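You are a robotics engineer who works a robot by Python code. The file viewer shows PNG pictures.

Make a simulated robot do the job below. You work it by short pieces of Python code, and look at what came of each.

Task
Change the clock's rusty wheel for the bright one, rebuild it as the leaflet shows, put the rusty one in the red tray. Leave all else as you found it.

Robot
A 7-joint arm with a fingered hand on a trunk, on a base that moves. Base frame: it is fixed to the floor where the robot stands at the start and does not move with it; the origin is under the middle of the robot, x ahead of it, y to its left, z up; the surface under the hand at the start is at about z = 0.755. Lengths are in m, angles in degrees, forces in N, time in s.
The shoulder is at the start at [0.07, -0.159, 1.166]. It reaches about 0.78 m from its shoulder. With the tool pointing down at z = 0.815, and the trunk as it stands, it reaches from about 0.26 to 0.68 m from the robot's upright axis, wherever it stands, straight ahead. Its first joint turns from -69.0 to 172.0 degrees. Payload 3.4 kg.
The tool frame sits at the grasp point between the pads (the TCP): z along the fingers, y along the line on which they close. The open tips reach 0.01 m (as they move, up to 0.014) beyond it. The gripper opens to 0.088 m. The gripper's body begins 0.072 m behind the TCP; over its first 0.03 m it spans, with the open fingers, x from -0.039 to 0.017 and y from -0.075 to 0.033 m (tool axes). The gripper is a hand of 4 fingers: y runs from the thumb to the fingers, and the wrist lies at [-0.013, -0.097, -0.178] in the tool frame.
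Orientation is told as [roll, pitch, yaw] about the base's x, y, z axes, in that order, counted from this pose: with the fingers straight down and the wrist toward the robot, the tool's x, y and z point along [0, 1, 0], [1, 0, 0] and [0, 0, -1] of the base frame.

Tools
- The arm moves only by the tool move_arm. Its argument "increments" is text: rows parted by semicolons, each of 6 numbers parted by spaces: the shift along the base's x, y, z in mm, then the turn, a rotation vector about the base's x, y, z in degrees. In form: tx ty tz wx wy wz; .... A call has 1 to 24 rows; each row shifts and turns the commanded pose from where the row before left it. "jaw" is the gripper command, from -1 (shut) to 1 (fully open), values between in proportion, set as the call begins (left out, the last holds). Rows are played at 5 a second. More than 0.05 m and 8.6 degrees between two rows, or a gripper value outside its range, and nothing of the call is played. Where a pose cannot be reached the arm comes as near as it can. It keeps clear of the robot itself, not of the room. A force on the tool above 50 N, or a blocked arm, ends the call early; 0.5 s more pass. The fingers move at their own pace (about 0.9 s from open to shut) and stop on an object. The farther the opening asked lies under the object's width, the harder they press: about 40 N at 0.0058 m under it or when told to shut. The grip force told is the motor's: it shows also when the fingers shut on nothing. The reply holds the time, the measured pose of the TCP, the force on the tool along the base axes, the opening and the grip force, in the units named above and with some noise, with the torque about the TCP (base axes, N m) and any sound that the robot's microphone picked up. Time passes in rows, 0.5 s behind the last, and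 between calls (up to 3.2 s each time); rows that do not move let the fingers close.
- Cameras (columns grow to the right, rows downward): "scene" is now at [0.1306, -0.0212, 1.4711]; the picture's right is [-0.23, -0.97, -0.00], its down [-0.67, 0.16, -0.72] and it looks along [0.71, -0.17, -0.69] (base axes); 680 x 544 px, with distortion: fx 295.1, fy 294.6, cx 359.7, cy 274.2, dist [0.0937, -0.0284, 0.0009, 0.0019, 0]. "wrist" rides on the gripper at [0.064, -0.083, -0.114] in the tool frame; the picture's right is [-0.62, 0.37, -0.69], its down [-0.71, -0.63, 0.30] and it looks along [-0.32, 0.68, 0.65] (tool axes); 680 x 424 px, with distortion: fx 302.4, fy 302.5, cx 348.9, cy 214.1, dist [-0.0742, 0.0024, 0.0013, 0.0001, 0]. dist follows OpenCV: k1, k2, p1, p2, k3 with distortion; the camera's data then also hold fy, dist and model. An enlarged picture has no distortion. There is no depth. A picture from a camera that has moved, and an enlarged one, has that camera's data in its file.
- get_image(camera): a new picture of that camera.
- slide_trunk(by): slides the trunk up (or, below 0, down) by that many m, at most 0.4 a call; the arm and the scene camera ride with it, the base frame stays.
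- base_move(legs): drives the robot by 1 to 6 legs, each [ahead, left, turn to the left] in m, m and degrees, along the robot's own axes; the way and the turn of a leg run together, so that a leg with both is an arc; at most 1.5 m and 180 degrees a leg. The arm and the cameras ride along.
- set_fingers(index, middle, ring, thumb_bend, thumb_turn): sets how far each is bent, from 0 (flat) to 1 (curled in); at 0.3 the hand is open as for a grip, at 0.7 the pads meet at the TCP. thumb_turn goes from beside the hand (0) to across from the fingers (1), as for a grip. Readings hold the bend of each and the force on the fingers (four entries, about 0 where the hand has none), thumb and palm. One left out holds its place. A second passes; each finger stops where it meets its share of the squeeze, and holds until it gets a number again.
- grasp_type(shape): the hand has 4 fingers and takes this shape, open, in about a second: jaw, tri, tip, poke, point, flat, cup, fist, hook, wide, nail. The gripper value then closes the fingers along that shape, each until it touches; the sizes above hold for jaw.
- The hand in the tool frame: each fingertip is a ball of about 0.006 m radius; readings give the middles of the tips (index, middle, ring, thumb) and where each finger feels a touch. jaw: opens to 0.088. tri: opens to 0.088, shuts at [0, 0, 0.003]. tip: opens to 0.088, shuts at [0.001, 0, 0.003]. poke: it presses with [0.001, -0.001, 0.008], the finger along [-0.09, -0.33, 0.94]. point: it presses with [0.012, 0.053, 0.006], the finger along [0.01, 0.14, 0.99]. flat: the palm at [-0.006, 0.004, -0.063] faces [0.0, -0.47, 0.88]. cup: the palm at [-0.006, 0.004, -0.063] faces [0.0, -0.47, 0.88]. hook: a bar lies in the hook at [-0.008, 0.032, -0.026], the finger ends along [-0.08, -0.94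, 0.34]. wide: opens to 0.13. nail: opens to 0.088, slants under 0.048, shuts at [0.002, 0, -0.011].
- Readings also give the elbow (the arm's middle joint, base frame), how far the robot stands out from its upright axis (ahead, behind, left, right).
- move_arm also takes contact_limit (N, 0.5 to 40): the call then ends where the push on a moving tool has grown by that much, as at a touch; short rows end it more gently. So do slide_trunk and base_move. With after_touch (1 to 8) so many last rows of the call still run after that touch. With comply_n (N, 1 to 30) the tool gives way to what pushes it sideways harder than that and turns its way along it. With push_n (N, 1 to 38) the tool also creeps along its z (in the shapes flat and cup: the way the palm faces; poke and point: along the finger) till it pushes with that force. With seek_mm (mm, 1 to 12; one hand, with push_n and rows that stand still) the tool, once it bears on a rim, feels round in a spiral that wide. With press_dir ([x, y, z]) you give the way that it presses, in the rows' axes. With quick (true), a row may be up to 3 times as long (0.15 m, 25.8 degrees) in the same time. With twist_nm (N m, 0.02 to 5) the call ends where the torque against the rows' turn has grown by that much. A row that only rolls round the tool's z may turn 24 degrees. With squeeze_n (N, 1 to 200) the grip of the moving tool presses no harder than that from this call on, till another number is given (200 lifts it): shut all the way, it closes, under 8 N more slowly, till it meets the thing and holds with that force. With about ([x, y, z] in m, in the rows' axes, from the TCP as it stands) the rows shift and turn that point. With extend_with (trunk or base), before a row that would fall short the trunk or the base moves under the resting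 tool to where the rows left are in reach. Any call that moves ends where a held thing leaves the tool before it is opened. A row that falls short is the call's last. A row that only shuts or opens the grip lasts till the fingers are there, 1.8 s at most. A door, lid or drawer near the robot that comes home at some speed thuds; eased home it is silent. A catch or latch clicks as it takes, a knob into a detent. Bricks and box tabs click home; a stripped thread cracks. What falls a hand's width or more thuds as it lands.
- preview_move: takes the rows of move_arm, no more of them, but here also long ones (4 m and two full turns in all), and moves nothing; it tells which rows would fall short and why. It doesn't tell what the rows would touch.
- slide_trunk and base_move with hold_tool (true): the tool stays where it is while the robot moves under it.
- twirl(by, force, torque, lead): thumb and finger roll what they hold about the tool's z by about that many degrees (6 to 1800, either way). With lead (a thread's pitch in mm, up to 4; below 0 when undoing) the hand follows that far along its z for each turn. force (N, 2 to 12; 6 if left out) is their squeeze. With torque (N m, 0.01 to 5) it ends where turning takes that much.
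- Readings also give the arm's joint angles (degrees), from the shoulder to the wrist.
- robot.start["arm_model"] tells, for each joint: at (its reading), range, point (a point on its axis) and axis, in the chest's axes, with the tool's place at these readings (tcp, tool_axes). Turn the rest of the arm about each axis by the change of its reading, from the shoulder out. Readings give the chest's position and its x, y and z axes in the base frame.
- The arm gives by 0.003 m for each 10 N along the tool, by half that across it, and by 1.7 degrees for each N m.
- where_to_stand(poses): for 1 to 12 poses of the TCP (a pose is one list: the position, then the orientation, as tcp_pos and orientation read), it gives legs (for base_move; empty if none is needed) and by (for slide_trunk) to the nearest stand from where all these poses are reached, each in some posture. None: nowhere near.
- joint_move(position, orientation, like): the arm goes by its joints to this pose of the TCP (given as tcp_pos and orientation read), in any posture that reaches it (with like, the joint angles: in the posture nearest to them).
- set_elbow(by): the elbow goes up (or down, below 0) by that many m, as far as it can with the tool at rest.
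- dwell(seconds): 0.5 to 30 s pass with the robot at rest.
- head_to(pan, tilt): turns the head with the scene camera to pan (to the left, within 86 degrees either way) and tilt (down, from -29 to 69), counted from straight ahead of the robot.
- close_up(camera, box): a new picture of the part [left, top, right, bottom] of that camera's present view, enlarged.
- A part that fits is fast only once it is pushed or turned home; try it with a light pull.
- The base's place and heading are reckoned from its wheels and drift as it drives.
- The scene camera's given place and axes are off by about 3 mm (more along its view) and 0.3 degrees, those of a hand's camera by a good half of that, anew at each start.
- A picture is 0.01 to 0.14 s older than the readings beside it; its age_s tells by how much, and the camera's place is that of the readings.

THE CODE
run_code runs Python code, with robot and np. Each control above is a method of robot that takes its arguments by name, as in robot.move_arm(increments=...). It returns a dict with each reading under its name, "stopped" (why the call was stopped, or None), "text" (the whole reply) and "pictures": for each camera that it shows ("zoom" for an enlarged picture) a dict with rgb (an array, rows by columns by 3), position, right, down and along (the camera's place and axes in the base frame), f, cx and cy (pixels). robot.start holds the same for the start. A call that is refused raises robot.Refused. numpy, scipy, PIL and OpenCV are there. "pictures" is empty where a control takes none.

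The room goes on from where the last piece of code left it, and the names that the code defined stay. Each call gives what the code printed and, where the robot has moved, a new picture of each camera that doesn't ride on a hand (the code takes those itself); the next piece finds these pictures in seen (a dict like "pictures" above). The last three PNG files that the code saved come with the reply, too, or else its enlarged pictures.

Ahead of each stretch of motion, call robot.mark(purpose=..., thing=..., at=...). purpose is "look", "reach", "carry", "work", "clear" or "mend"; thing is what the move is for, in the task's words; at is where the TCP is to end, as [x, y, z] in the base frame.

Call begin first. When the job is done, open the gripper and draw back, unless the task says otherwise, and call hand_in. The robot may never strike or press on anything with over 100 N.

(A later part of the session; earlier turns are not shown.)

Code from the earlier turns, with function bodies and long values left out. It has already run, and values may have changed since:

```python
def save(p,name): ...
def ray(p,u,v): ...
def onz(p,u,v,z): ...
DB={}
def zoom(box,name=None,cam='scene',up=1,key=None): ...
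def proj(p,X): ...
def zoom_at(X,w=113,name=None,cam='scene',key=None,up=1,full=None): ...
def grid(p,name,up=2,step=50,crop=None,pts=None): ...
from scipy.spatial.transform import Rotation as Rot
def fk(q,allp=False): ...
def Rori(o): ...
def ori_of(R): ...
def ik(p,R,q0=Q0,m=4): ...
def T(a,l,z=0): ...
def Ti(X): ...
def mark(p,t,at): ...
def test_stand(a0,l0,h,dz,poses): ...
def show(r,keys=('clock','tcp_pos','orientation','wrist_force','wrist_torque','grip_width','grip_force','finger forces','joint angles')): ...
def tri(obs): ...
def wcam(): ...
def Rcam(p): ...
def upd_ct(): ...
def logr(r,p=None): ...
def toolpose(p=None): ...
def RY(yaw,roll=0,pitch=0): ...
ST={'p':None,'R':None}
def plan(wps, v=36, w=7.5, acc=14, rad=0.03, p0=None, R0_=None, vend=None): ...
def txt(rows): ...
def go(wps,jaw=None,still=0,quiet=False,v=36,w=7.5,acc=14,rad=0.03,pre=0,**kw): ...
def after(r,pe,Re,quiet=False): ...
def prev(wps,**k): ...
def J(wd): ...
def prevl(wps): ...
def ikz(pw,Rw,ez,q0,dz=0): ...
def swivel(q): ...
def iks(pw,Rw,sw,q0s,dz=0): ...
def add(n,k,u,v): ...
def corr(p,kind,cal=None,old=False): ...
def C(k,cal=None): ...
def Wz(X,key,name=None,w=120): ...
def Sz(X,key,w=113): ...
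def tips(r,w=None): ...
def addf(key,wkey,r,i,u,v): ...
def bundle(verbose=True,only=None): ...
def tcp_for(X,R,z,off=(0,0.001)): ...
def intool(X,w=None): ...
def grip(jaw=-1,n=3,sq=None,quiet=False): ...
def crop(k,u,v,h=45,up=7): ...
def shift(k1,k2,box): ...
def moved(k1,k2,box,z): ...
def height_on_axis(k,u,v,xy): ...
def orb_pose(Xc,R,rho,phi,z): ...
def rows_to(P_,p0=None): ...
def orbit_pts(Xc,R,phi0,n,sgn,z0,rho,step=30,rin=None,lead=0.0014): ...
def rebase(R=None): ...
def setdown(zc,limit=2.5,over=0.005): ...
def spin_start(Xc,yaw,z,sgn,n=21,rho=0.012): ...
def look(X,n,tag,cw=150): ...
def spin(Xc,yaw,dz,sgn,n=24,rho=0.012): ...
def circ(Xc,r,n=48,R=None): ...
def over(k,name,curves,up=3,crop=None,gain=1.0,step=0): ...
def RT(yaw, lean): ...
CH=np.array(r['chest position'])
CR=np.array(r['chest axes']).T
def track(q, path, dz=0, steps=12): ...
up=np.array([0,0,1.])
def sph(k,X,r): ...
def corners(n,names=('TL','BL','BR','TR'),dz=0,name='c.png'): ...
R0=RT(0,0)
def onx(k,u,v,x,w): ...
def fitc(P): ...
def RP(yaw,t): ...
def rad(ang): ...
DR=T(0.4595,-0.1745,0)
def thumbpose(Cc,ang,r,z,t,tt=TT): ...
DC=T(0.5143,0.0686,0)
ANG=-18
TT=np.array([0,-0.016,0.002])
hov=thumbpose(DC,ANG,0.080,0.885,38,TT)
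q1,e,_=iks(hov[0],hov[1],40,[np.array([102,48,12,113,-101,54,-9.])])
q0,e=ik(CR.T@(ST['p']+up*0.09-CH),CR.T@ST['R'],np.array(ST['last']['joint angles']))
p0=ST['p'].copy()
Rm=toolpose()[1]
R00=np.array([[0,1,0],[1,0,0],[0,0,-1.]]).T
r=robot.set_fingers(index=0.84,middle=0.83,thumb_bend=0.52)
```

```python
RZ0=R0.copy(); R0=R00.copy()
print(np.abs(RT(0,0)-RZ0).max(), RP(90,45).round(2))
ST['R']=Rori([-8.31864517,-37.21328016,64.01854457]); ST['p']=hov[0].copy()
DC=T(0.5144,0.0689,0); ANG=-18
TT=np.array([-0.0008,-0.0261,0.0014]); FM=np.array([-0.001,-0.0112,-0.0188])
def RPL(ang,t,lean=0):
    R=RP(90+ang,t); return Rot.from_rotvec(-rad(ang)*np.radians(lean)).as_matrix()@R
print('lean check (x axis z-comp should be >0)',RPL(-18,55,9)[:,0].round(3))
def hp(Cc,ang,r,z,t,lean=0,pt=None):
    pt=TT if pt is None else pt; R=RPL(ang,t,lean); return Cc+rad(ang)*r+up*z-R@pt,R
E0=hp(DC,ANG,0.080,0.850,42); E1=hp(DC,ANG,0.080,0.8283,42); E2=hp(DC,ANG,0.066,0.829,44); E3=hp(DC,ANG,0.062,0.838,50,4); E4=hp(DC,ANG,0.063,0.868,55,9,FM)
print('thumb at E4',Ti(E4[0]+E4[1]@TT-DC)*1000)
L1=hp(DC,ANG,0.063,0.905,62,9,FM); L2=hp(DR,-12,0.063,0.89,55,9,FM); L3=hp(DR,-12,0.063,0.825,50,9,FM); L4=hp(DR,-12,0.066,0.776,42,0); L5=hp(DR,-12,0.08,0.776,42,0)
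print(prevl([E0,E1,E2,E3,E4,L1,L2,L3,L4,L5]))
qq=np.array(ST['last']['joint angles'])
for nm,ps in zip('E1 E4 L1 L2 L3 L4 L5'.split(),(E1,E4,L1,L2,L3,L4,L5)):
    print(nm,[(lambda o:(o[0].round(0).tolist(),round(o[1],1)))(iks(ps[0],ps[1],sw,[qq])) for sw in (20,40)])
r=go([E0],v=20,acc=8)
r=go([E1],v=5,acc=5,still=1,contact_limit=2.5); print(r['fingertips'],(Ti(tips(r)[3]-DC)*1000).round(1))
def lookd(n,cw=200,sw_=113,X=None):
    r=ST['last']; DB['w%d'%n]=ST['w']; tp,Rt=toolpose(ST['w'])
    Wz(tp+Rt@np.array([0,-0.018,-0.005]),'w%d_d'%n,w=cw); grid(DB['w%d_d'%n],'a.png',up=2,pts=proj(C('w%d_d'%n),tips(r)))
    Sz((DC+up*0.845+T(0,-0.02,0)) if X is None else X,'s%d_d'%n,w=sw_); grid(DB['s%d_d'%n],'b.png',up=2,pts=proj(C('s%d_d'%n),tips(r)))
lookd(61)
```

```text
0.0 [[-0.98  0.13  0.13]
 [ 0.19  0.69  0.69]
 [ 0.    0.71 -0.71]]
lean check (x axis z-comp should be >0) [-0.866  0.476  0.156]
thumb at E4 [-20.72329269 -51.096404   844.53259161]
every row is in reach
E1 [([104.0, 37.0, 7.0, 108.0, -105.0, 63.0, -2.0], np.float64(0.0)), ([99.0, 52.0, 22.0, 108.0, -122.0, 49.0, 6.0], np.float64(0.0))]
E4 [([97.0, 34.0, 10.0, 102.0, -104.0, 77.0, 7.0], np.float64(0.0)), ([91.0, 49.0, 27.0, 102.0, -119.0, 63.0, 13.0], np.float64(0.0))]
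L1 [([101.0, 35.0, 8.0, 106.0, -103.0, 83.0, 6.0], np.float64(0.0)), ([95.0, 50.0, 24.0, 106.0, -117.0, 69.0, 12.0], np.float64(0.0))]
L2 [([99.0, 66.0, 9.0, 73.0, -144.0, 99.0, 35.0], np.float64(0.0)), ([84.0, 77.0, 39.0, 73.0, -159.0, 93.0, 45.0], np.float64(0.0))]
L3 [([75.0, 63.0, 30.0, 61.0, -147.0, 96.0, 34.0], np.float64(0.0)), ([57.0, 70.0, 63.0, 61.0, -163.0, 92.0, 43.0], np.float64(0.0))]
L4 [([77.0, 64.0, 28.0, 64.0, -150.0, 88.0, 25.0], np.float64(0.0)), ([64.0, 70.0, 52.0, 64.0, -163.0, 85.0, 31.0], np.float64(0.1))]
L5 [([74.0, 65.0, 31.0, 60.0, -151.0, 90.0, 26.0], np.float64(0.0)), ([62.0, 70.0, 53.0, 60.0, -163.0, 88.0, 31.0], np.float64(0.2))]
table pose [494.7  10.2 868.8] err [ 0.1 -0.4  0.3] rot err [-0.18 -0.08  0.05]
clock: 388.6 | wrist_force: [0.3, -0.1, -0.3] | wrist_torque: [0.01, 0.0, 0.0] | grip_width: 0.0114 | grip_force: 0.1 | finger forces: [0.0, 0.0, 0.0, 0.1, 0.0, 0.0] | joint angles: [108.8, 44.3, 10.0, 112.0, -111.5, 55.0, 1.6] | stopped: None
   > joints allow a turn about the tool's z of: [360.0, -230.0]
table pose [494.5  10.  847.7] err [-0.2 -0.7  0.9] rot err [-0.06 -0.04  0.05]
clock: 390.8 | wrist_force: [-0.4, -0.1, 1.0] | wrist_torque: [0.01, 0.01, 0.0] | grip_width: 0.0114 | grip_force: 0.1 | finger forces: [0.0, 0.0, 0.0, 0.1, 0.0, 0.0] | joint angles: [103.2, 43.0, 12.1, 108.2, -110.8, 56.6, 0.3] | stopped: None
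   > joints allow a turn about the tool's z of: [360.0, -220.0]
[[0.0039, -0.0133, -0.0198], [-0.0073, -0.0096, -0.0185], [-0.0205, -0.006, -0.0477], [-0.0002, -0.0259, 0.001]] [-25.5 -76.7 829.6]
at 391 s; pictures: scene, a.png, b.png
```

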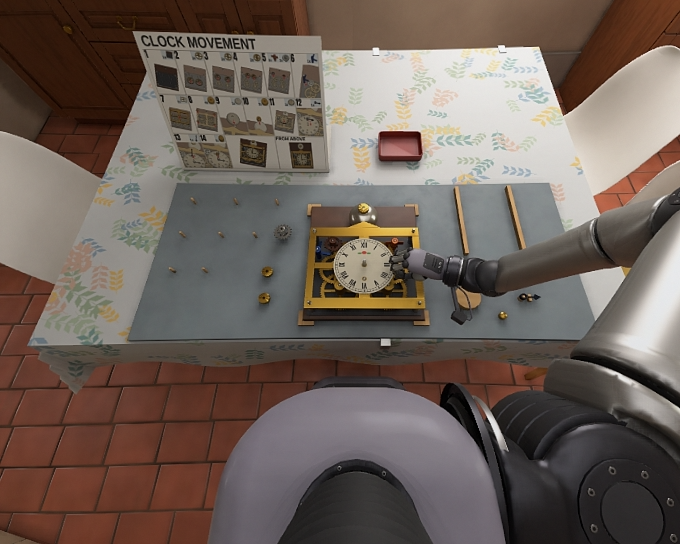

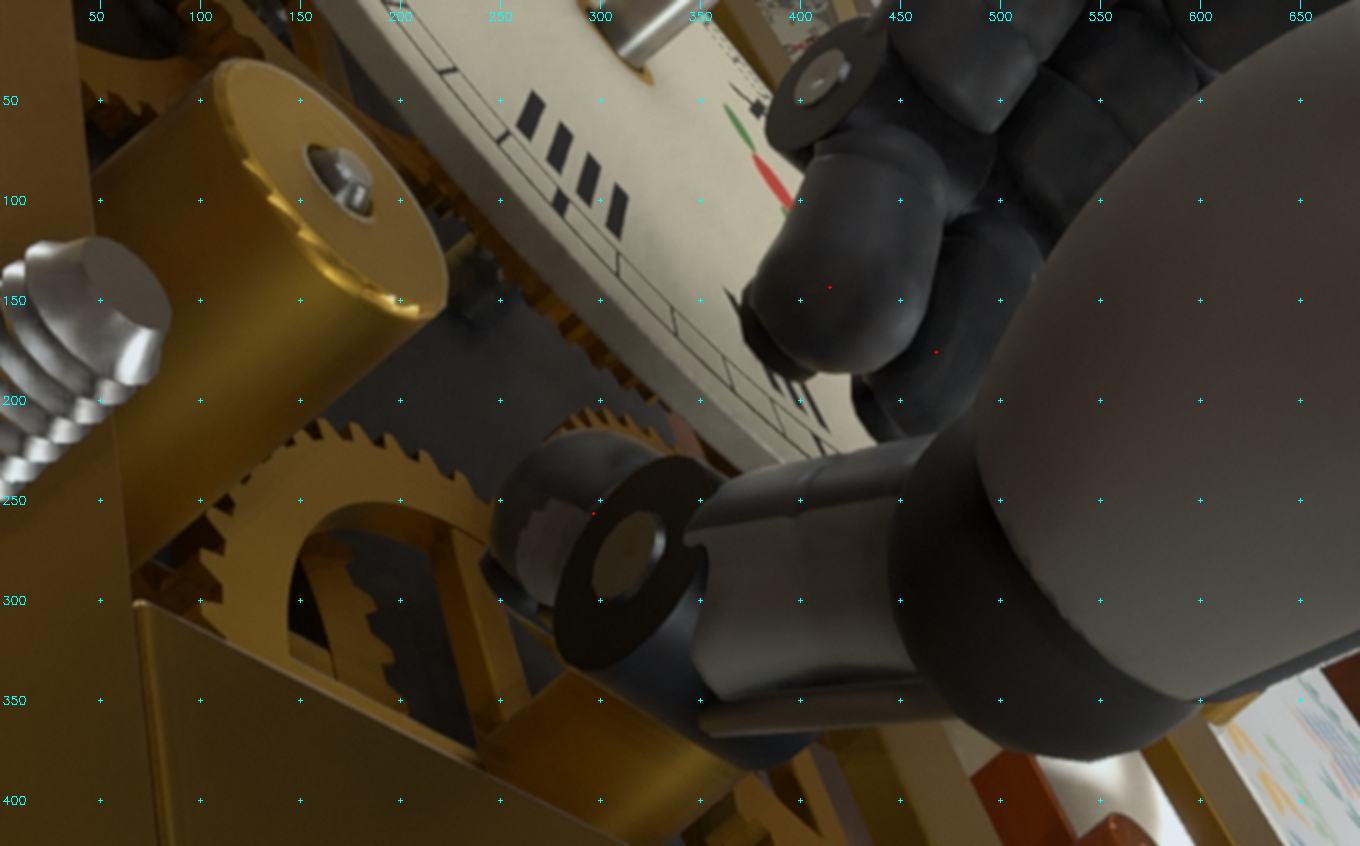

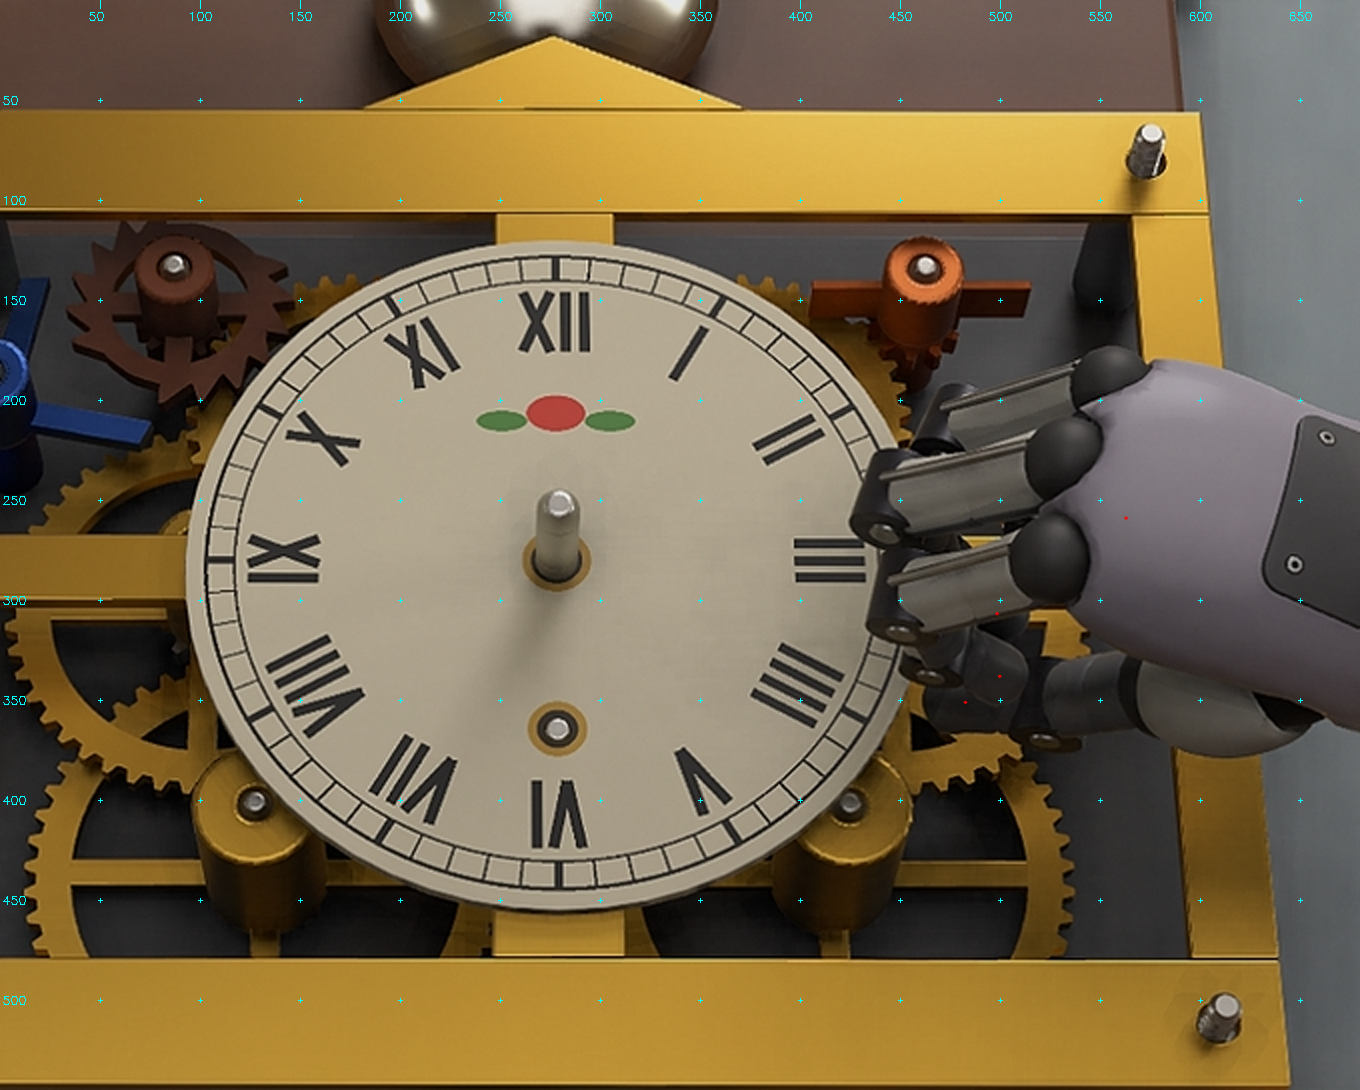

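```python
cv=[circ(DC+up*z,0.0697,n=240) for z in (0.8353,0.8388)]
over('w61_d','a.png',cv,up=3,crop=(140,0,480,280),gain=1.4)
def oncyl(k,u,v,Cc,r_):
    o,d=ray(C(k),u,v); w=o[:2]-Cc[:2]; a=d[:2]@d[:2]; b=2*w@d[:2]; c=w@w-r_*r_; t=(-b-np.sqrt(b*b-4*a*c))/(2*a); return o+t*d
for uv in ((300,153),(300,171),(350,201),(350,217),(230,80),(230,99)):
    print(uv,(Ti(oncyl('w61_d',*uv,DC,0.0697)-DC)*1000).round(1))
```

```text
(300, 153) [-28.1 -63.8 837. ]
(300, 171) [-26.1 -64.6 835.2]
(350, 201) [-17.4 -67.5 837.2]
(350, 217) [-15.3 -68.  835.4]
(230, 80) [-41.1 -56.3 836.6]
(230, 99) [-39.4 -57.5 834.8]
at 391 s; pictures: a.png
```

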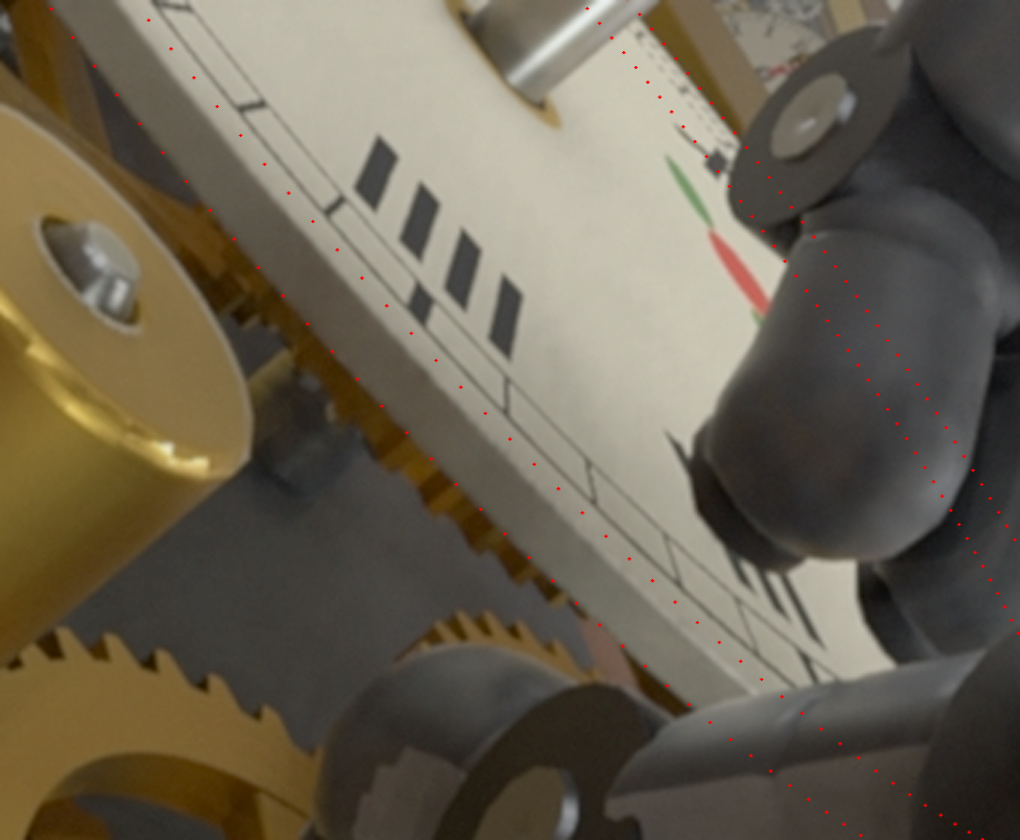

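```python
r0=robot.dwell(seconds=0.5); Fb=np.array(r0['wrist_force']); print('baseline',Fb)
E2=hp(DC,ANG,0.0665,0.8277,43)
mark('work','dial',E4[0])
r=go([E2,E3,E4],v=4.5,w=2.0,acc=3,rad=0.004,still=3,contact_limit=6); print(r['fingertips'],r['touch'],(np.array([Ti(t-DC) for t in tips(r)])*1000).round(1))
lookd(62)
```

```text
baseline [ 0.1 -0.3 -0.1]
table pose [499.7  29.2 865.4] err [-0.8 -0.9 -1.2] rot err [-0.07  0.1   0.11]
clock: 394.5 | wrist_force: [-1.0, -0.6, -1.1] | wrist_torque: [-0.02, -0.01, -0.01] | grip_width: 0.0131 | grip_force: 0.5 | finger forces: [0.0, 0.0, 0.0, 0.1, 1.3, 0.0] | joint angles: [94.8, 42.4, 18.5, 102.5, -111.4, 68.4, 9.3] | stopped: None
   > mean force: [-0.41, -0.72, -1.29]
   > touch: [-, -, -, [-0.0028, -0.0308, -0.013]]
   > joints allow a turn about the tool's z of: [330.0, -230.0]
[[0.0039, -0.0133, -0.0198], [-0.0073, -0.0096, -0.0185], [-0.0205, -0.006, -0.0477], [-0.0031, -0.0305, 0.002]] [None, None, None, [-0.0028, -0.0308, -0.013]] [[-25.6 -61.2 866.5]
 [-13.7 -61.7 867. ]
 [ -5.1 -87.4 884.4]
 [-20.6 -54.5 839.1]]
at 395 s; pictures: scene, a.png, b.png
```

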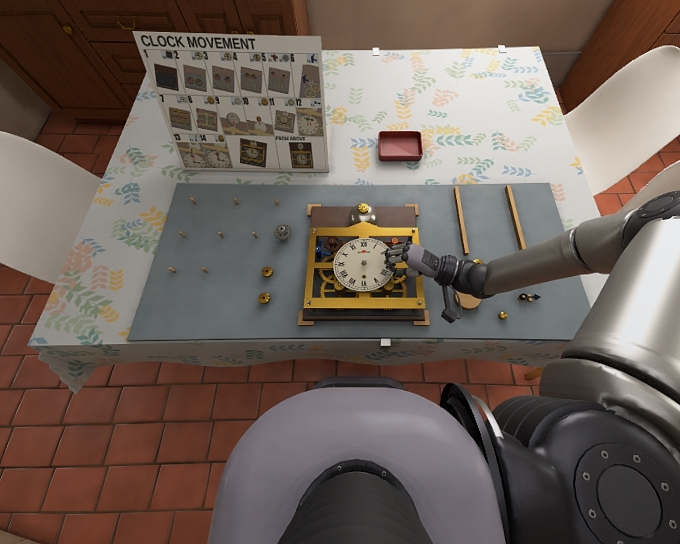

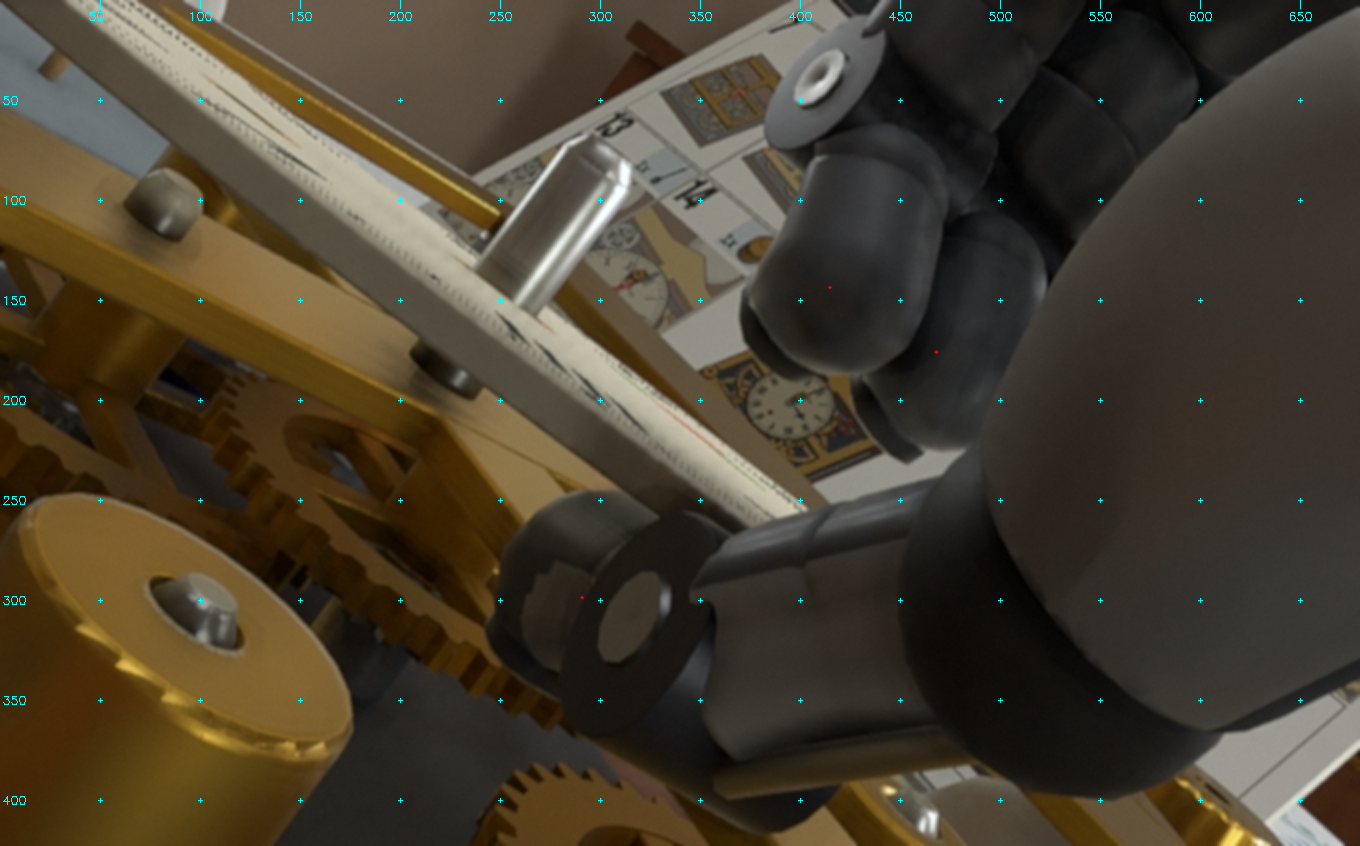

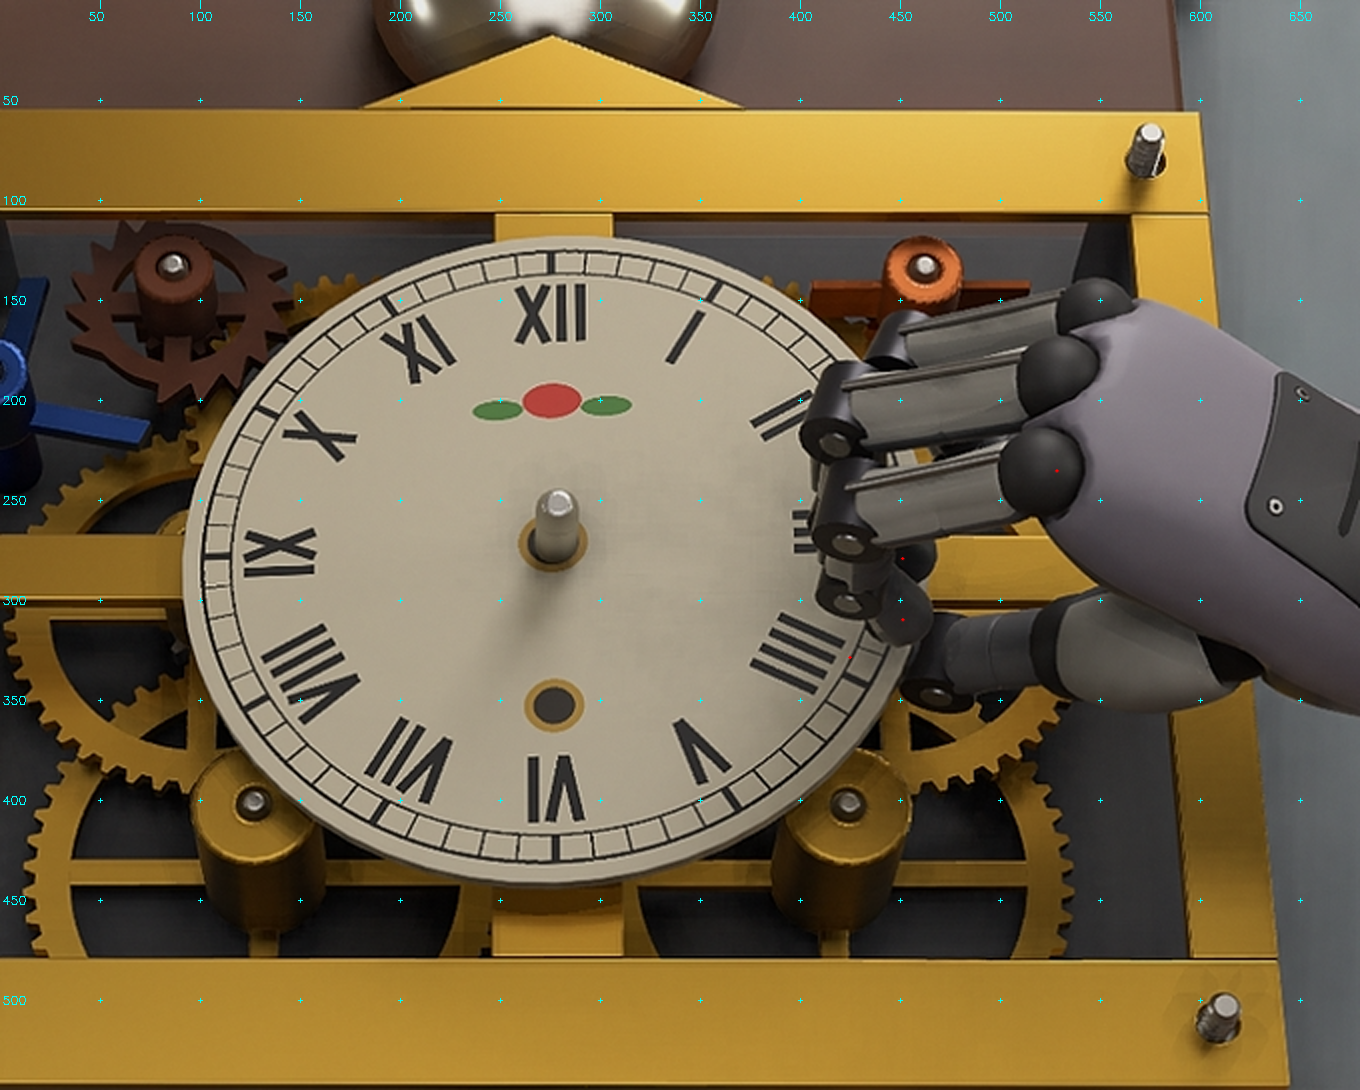

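```python
E5=hp(DC,ANG,0.0605,0.869,55,9,FM)
r=go([E5],v=2,acc=2,squeeze_n=16)
r=robot.set_fingers(thumb_bend=0.85); after(r,*E5); print(r['bend'],r['fingertips'],r['touch'],(np.array([Ti(t-DC) for t in tips(r)])*1000).round(1))
lookd(63)
```

```text
table pose [500.6  31.1 865.9] err [-0.7 -1.4 -1.7] rot err [-0.21  0.12  0.07]
clock: 395.3 | wrist_force: [-0.8, -2.5, -1.4] | wrist_torque: [0.02, 0.0, 0.01] | grip_width: 0.0131 | grip_force: 1.0 | finger forces: [0.0, 0.1, 0.1, 0.0, 2.3, 0.1] | joint angles: [95.1, 42.4, 18.5, 102.9, -111.1, 68.2, 9.1] | stopped: None
   > touch: [-, -, -, [-0.0028, -0.0301, -0.0148]]
   > joints allow a turn about the tool's z of: [160.0, -230.0]
table pose [500.7  31.2 866. ] err [-0.5 -1.3 -1.5] rot err [-0.22  0.14  0.08]
clock: 396.1 | wrist_force: [-1.3, -2.5, -1.2] | wrist_torque: [-0.03, 0.0, -0.03] | grip_width: 0.0118 | grip_force: 2.2 | finger forces: [0.0, 0.0, 0.0, 0.0, 3.3, 0.1] | joint angles: [95.2, 42.4, 18.5, 102.9, -111.1, 68.1, 9.1] | stopped: None
   > mean force: [-1.1, -2.49, -1.59]
   > touch: [-, -, -, [-0.0027, -0.0285, -0.0137]]
[0.84, 0.83, 0.95, 0.43, 1.0] [[0.0039, -0.0133, -0.0198], [-0.0073, -0.0096, -0.0185], [-0.0205, -0.006, -0.0477], [-0.0034, -0.027, 0.0019]] [None, None, None, [-0.0027, -0.0285, -0.0137]] [[-24.6 -59.2 867.2]
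 [-12.8 -59.7 867.7]
 [ -4.1 -85.3 885.2]
 [-18.3 -50.9 842.6]]
at 396 s; pictures: scene, a.png, b.png
```

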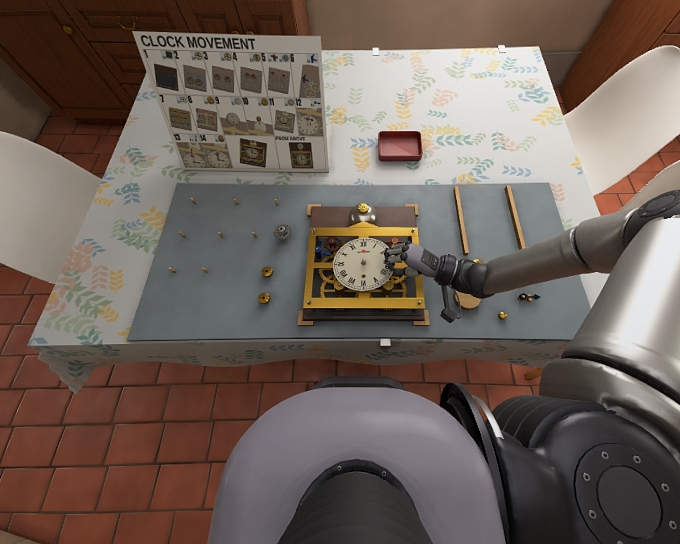

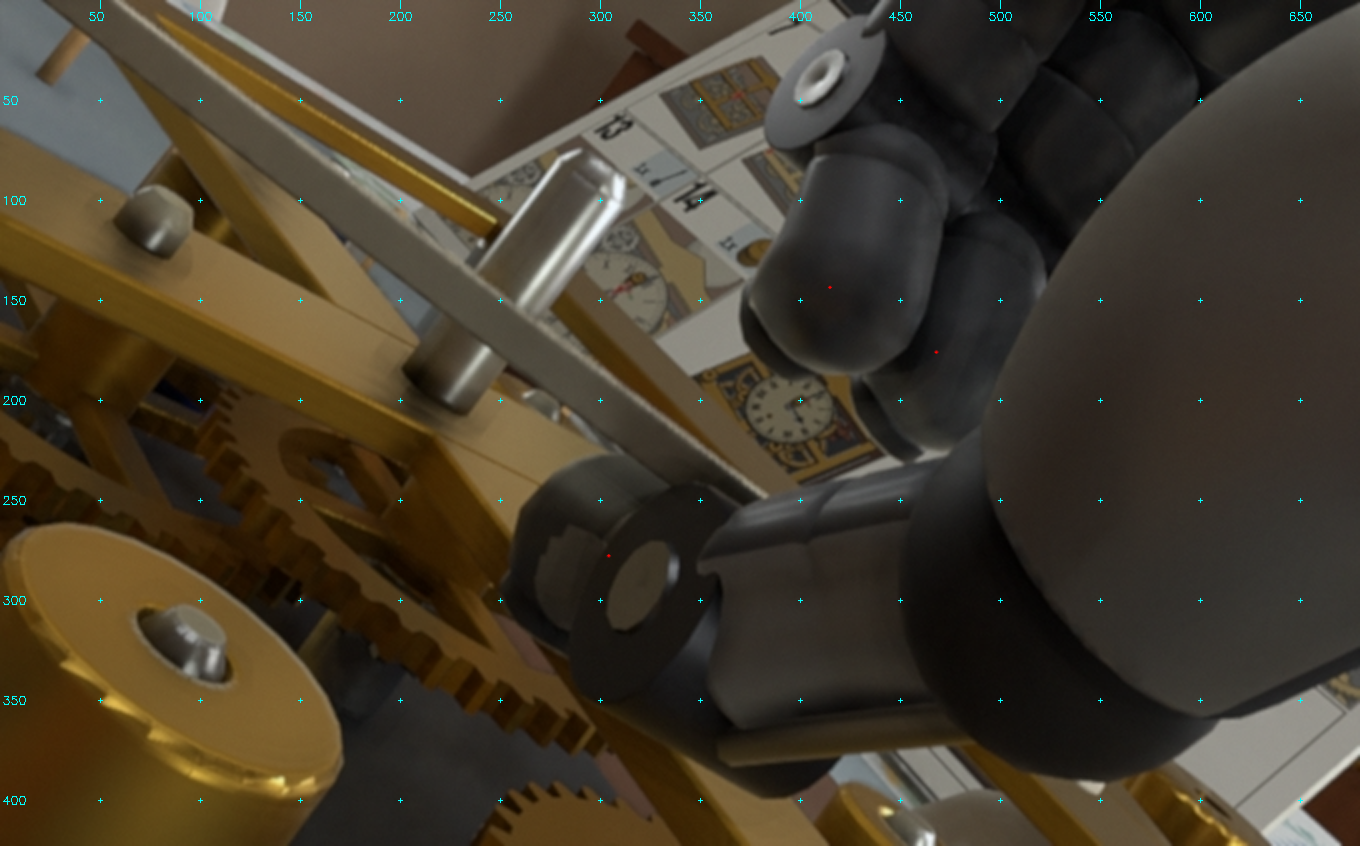

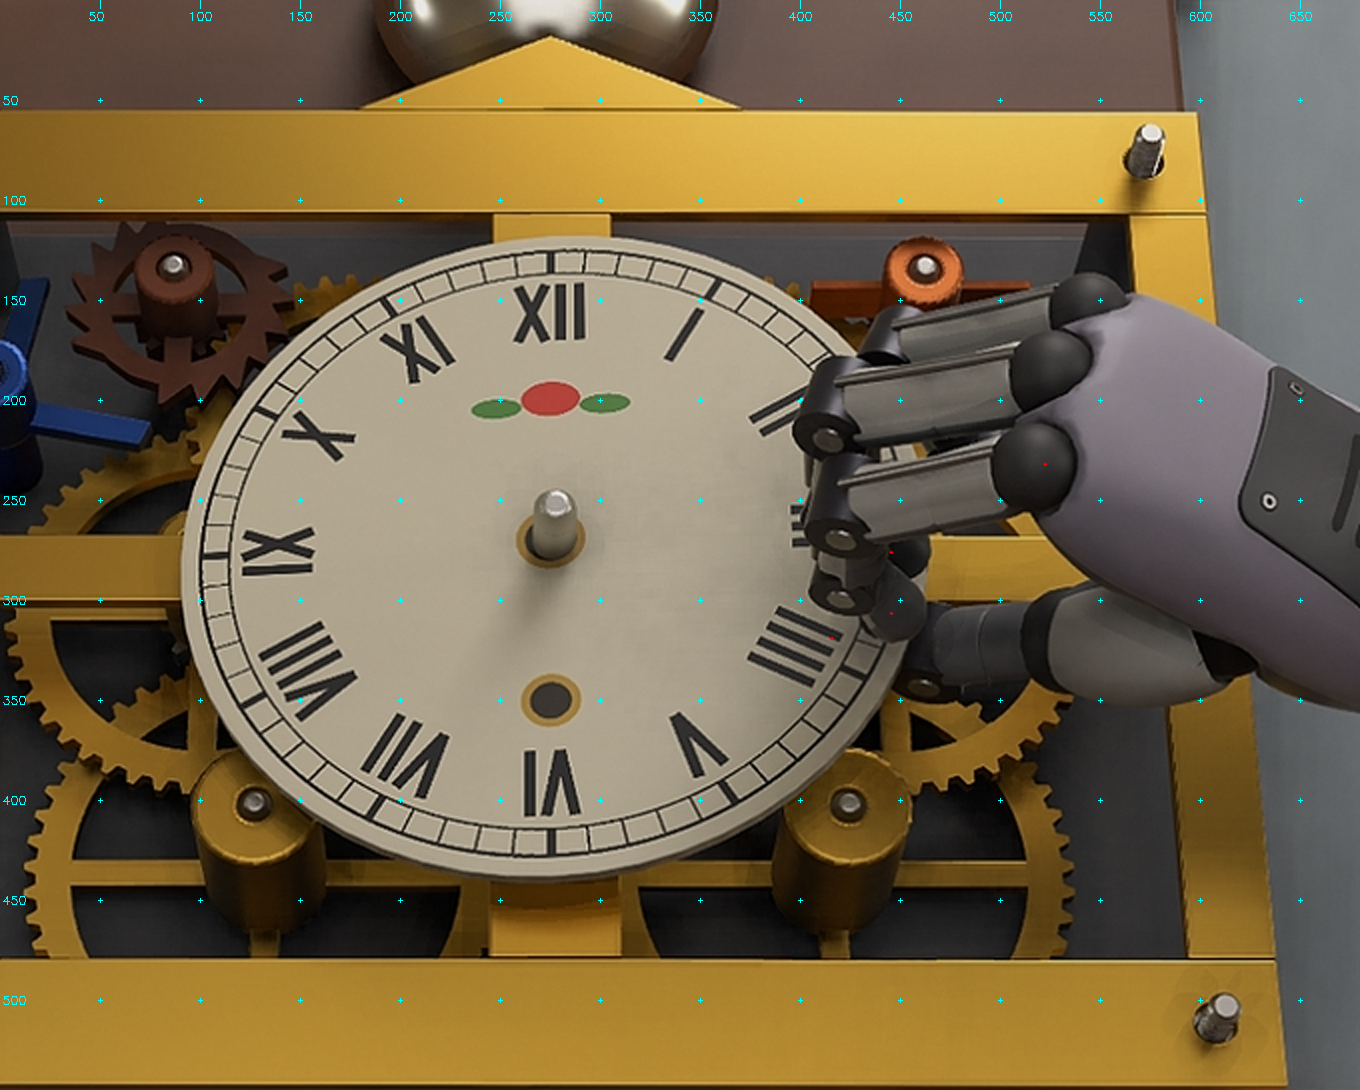

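```python
r=robot.dwell(seconds=1.0); after(r,*E5); print(r['bend'],r['fingertips'],r['touch'])
print(r['text'])
```

```text
table pose [500.7  31.2 866. ] err [-0.5 -1.3 -1.5] rot err [-0.22  0.14  0.08]
clock: 397.1 | wrist_force: [-1.6, -3.0, -1.5] | wrist_torque: [-0.02, -0.01, 0.02] | grip_width: 0.0118 | grip_force: 1.7 | finger forces: [0.0, 0.1, 0.1, 0.0, 3.4, 0.1] | joint angles: [95.2, 42.4, 18.5, 102.9, -111.1, 68.1, 9.1] | stopped: None
   > mean force: [-1.63, -2.65, -2.1]
   > touch: [-, -, -, [-0.0034, -0.0275, -0.0147]]
[0.84, 0.83, 0.95, 0.43, 1.0] [[0.0039, -0.0133, -0.0198], [-0.0073, -0.0096, -0.0185], [-0.0205, -0.006, -0.0477], [-0.0034, -0.027, 0.0019]] [None, None, None, [-0.0034, -0.0275, -0.0147]]
clock: 397.1
tcp_pos: [0.4976, -0.062, 0.8654]
orientation: [15.6, -53.8, 48.7]
wrist_force: [-1.6, -3.0, -1.5]
mean force: [-1.63, -2.65, -2.1]
wrist_torque: [-0.02, -0.01, 0.02]
grip_width: 0.0118
grip_force: 1.7
shape: fingers
bend: [0.84, 0.83, 0.95, 0.43, 1.0]
finger forces: [0.0, 0.1, 0.1, 0.0, 3.4, 0.1]
fingertips: [[0.0039, -0.0133, -0.0198], [-0.0073, -0.0096, -0.0185], [-0.0205, -0.006, -0.0477], [-0.0034, -0.027, 0.0019]]
touch: [-, -, -, [-0.0034, -0.0275, -0.0147]]
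joint angles: [95.2, 42.4, 18.5, 102.9, -111.1, 68.1, 9.1]
elbow: [0.3382, -0.3262, 1.1641]
trunk travel left (down, up): [-0.791, 0.049]
robot x, y, heading: [0.126, 0.0624, -11.0]
stands out: [0.426, 0.251, 0.257, 0.418]
chest position: [0.1252, 0.0601, 1.1688]
chest axes: [[0.982, -0.1887, -0.0005], [0.1887, 0.982, 0.002], [0.0001, -0.002, 1.0]]
head pan, tilt: [0.0, 66.0]
at 397 s; pictures: scene
```

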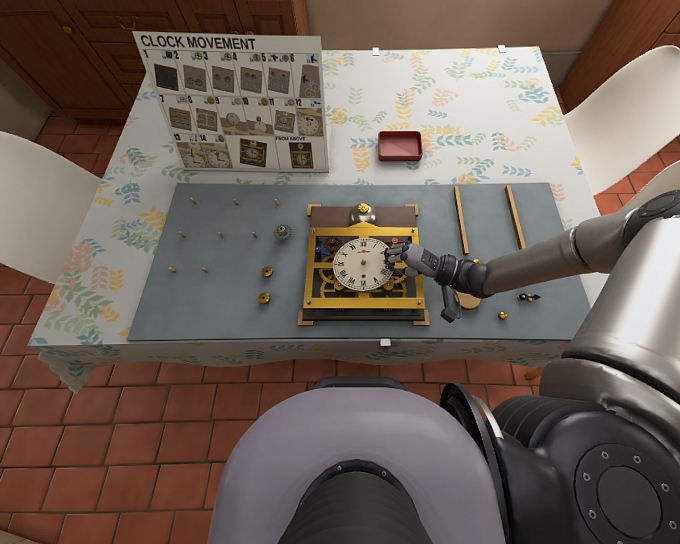

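```python
TT2=np.array([-0.0003,-0.009,0.0022])
E6=hp(DC,ANG,0.0575,0.855,55,3,TT2)
print((Ti(E6[0]-ST['p'])*1000).round(1))
r=go([E6],v=5,w=2.5,acc=5,still=2,jaw=J(0.006),squeeze_n=5); print(r['shape'],r['bend'],r['fingertips'],r['touch'],(np.array([Ti(t-DC) for t in tips(r)])*1000).round(1))
lookd(64)
```

```text
[ -3.5 -15.1  -3.9]
table pose [495.3  16.5 863.5] err [-2.6 -0.9 -0.1] rot err [0.19 0.25 0.15]
clock: 399.1 | wrist_force: [-1.0, -2.0, -0.9] | wrist_torque: [0.01, 0.04, 0.01] | grip_width: 0.0025 | grip_force: 0.0 | finger forces: [0.1, 0.0, 0.1, 0.0, 1.6, 0.1] | joint angles: [95.2, 44.2, 17.2, 102.6, -113.4, 69.4, 4.0] | stopped: None
   > mean force: [-0.77, -0.02, -1.06]
   > touch: [-, -, -, [-0.0002, -0.0118, -0.005]]
   > joints allow a turn about the tool's z of: [170.0, -220.0]
tri [0.68, 0.71, 0.97, 0.63, 1.0] [[0.0063, 0.0046, 0.0044], [-0.0073, 0.0031, 0.0038], [-0.0206, -0.0065, -0.0494], [0.0002, -0.0148, 0.0023]] [None, None, None, [-0.0002, -0.0118, -0.005]] [[ -23.2  -44.6  865.2]
 [ -10.7  -50.   863.5]
 [ -11.9 -101.2  885.3]
 [ -22.1  -58.4  850.1]]
at 399 s; pictures: scene, a.png, b.png
```

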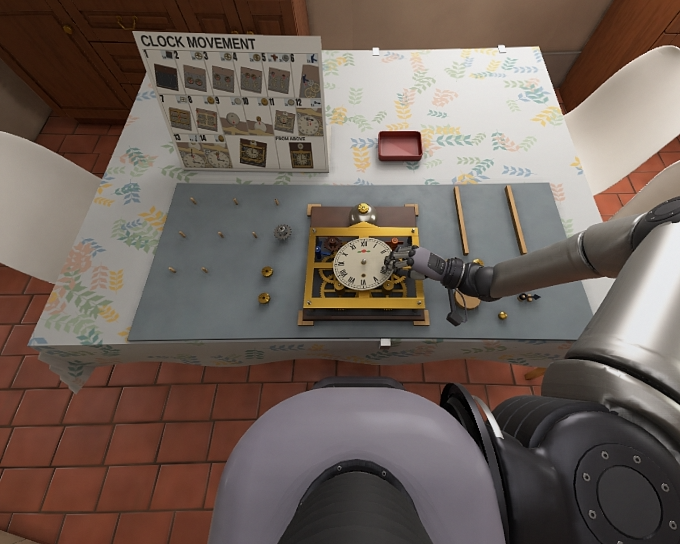

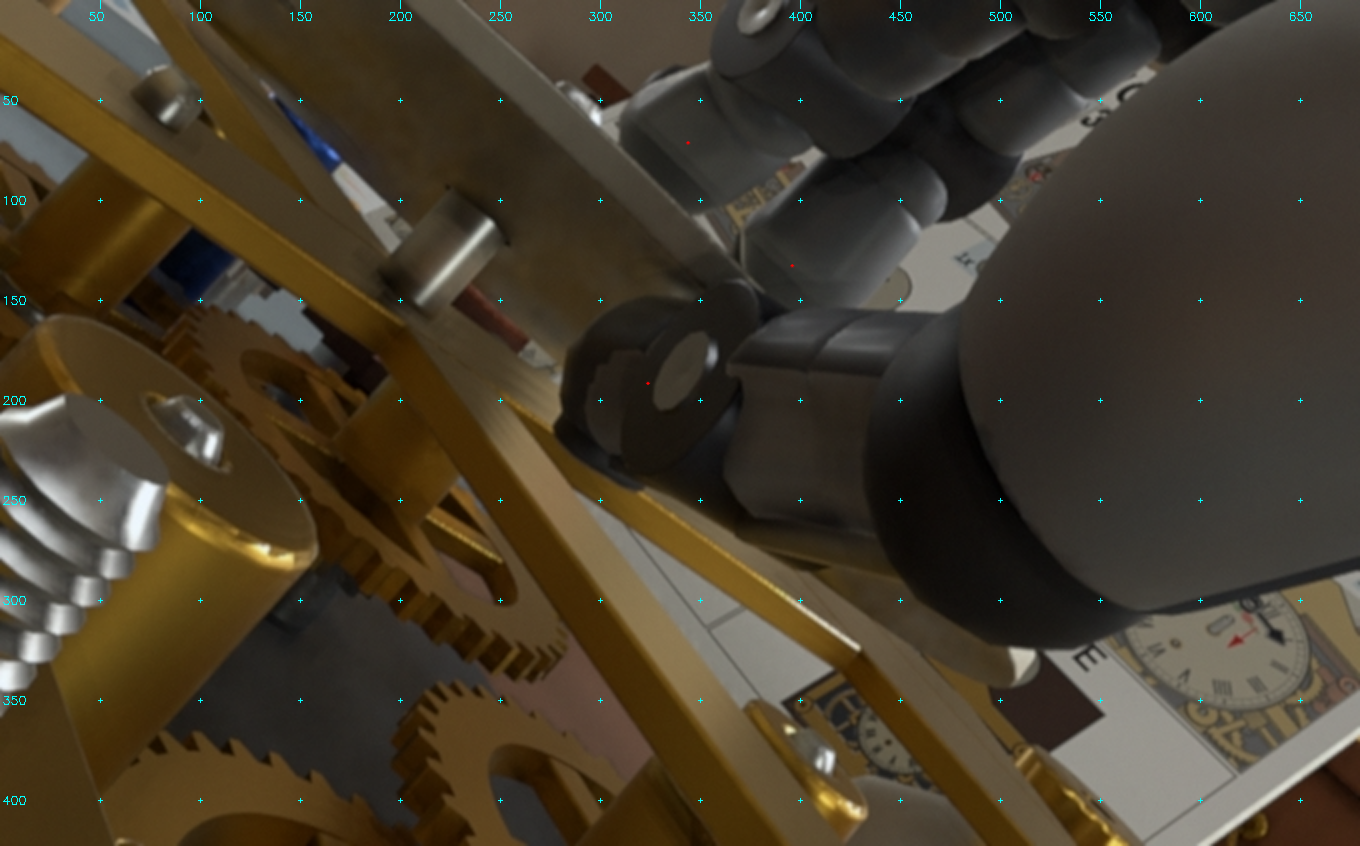

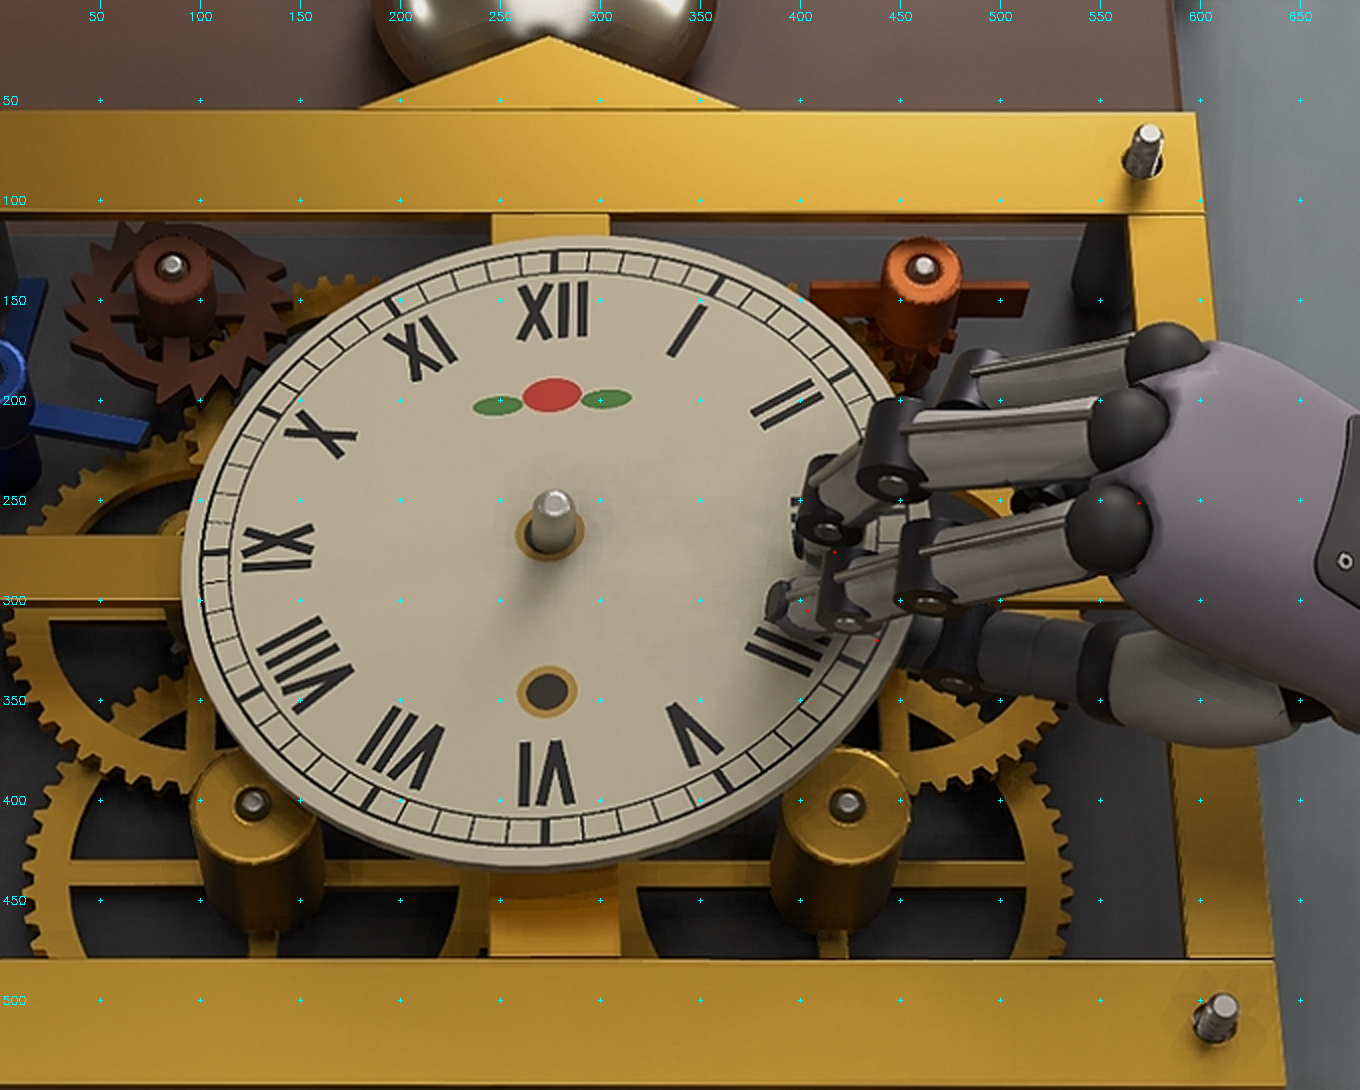

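```python
E7=hp(DC,ANG,0.0555,0.8555,55,3,TT2)
r=go([E7],v=2,acc=2,still=4,jaw=-1,squeeze_n=12); print(r['shape'],r['bend'],r['fingertips'],r['touch'],(np.array([Ti(t-DC) for t in tips(r)])*1000).round(1))
lookd(65)
```

```text
table pose [496.6  18.2 865. ] err [-1.8 -1.1  0.8] rot err [0.43 0.14 0.11]
clock: 400.8 | wrist_force: [-1.5, -1.4, 0.0] | wrist_torque: [0.12, -0.06, 0.0] | grip_width: 0.0002 | grip_force: 12.4 | finger forces: [6.6, 4.8, 0.1, 0.0, 12.6, 0.0] | joint angles: [95.1, 44.0, 17.4, 102.6, -113.3, 69.5, 4.0] | stopped: None
   > mean force: [-1.59, -1.9, -0.25]
   > touch: [[0.0069, 0.0028, 0.0051], [-0.0053, 0.0019, 0.0066], -, [-0.0001, -0.0062, -0.0044]]
   > joints allow a turn about the tool's z of: [170.0, -220.0]
tri [0.7, 0.71, 0.99, 0.69, 1.0] [[0.0078, 0.0051, 0.0045], [-0.008, 0.0056, 0.0012], [-0.0207, -0.0056, -0.0522], [0.0, -0.0062, 0.0016]] [[0.0069, 0.0028, 0.0051], [-0.0053, 0.0019, 0.0066], None, [-0.0001, -0.0062, -0.0044]] [[ -23.1  -42.1  867.1]
 [  -8.7  -49.3  868.4]
 [ -10.9 -101.4  888.8]
 [ -18.8  -52.7  859. ]]
at 401 s; pictures: scene, a.png, b.png
```

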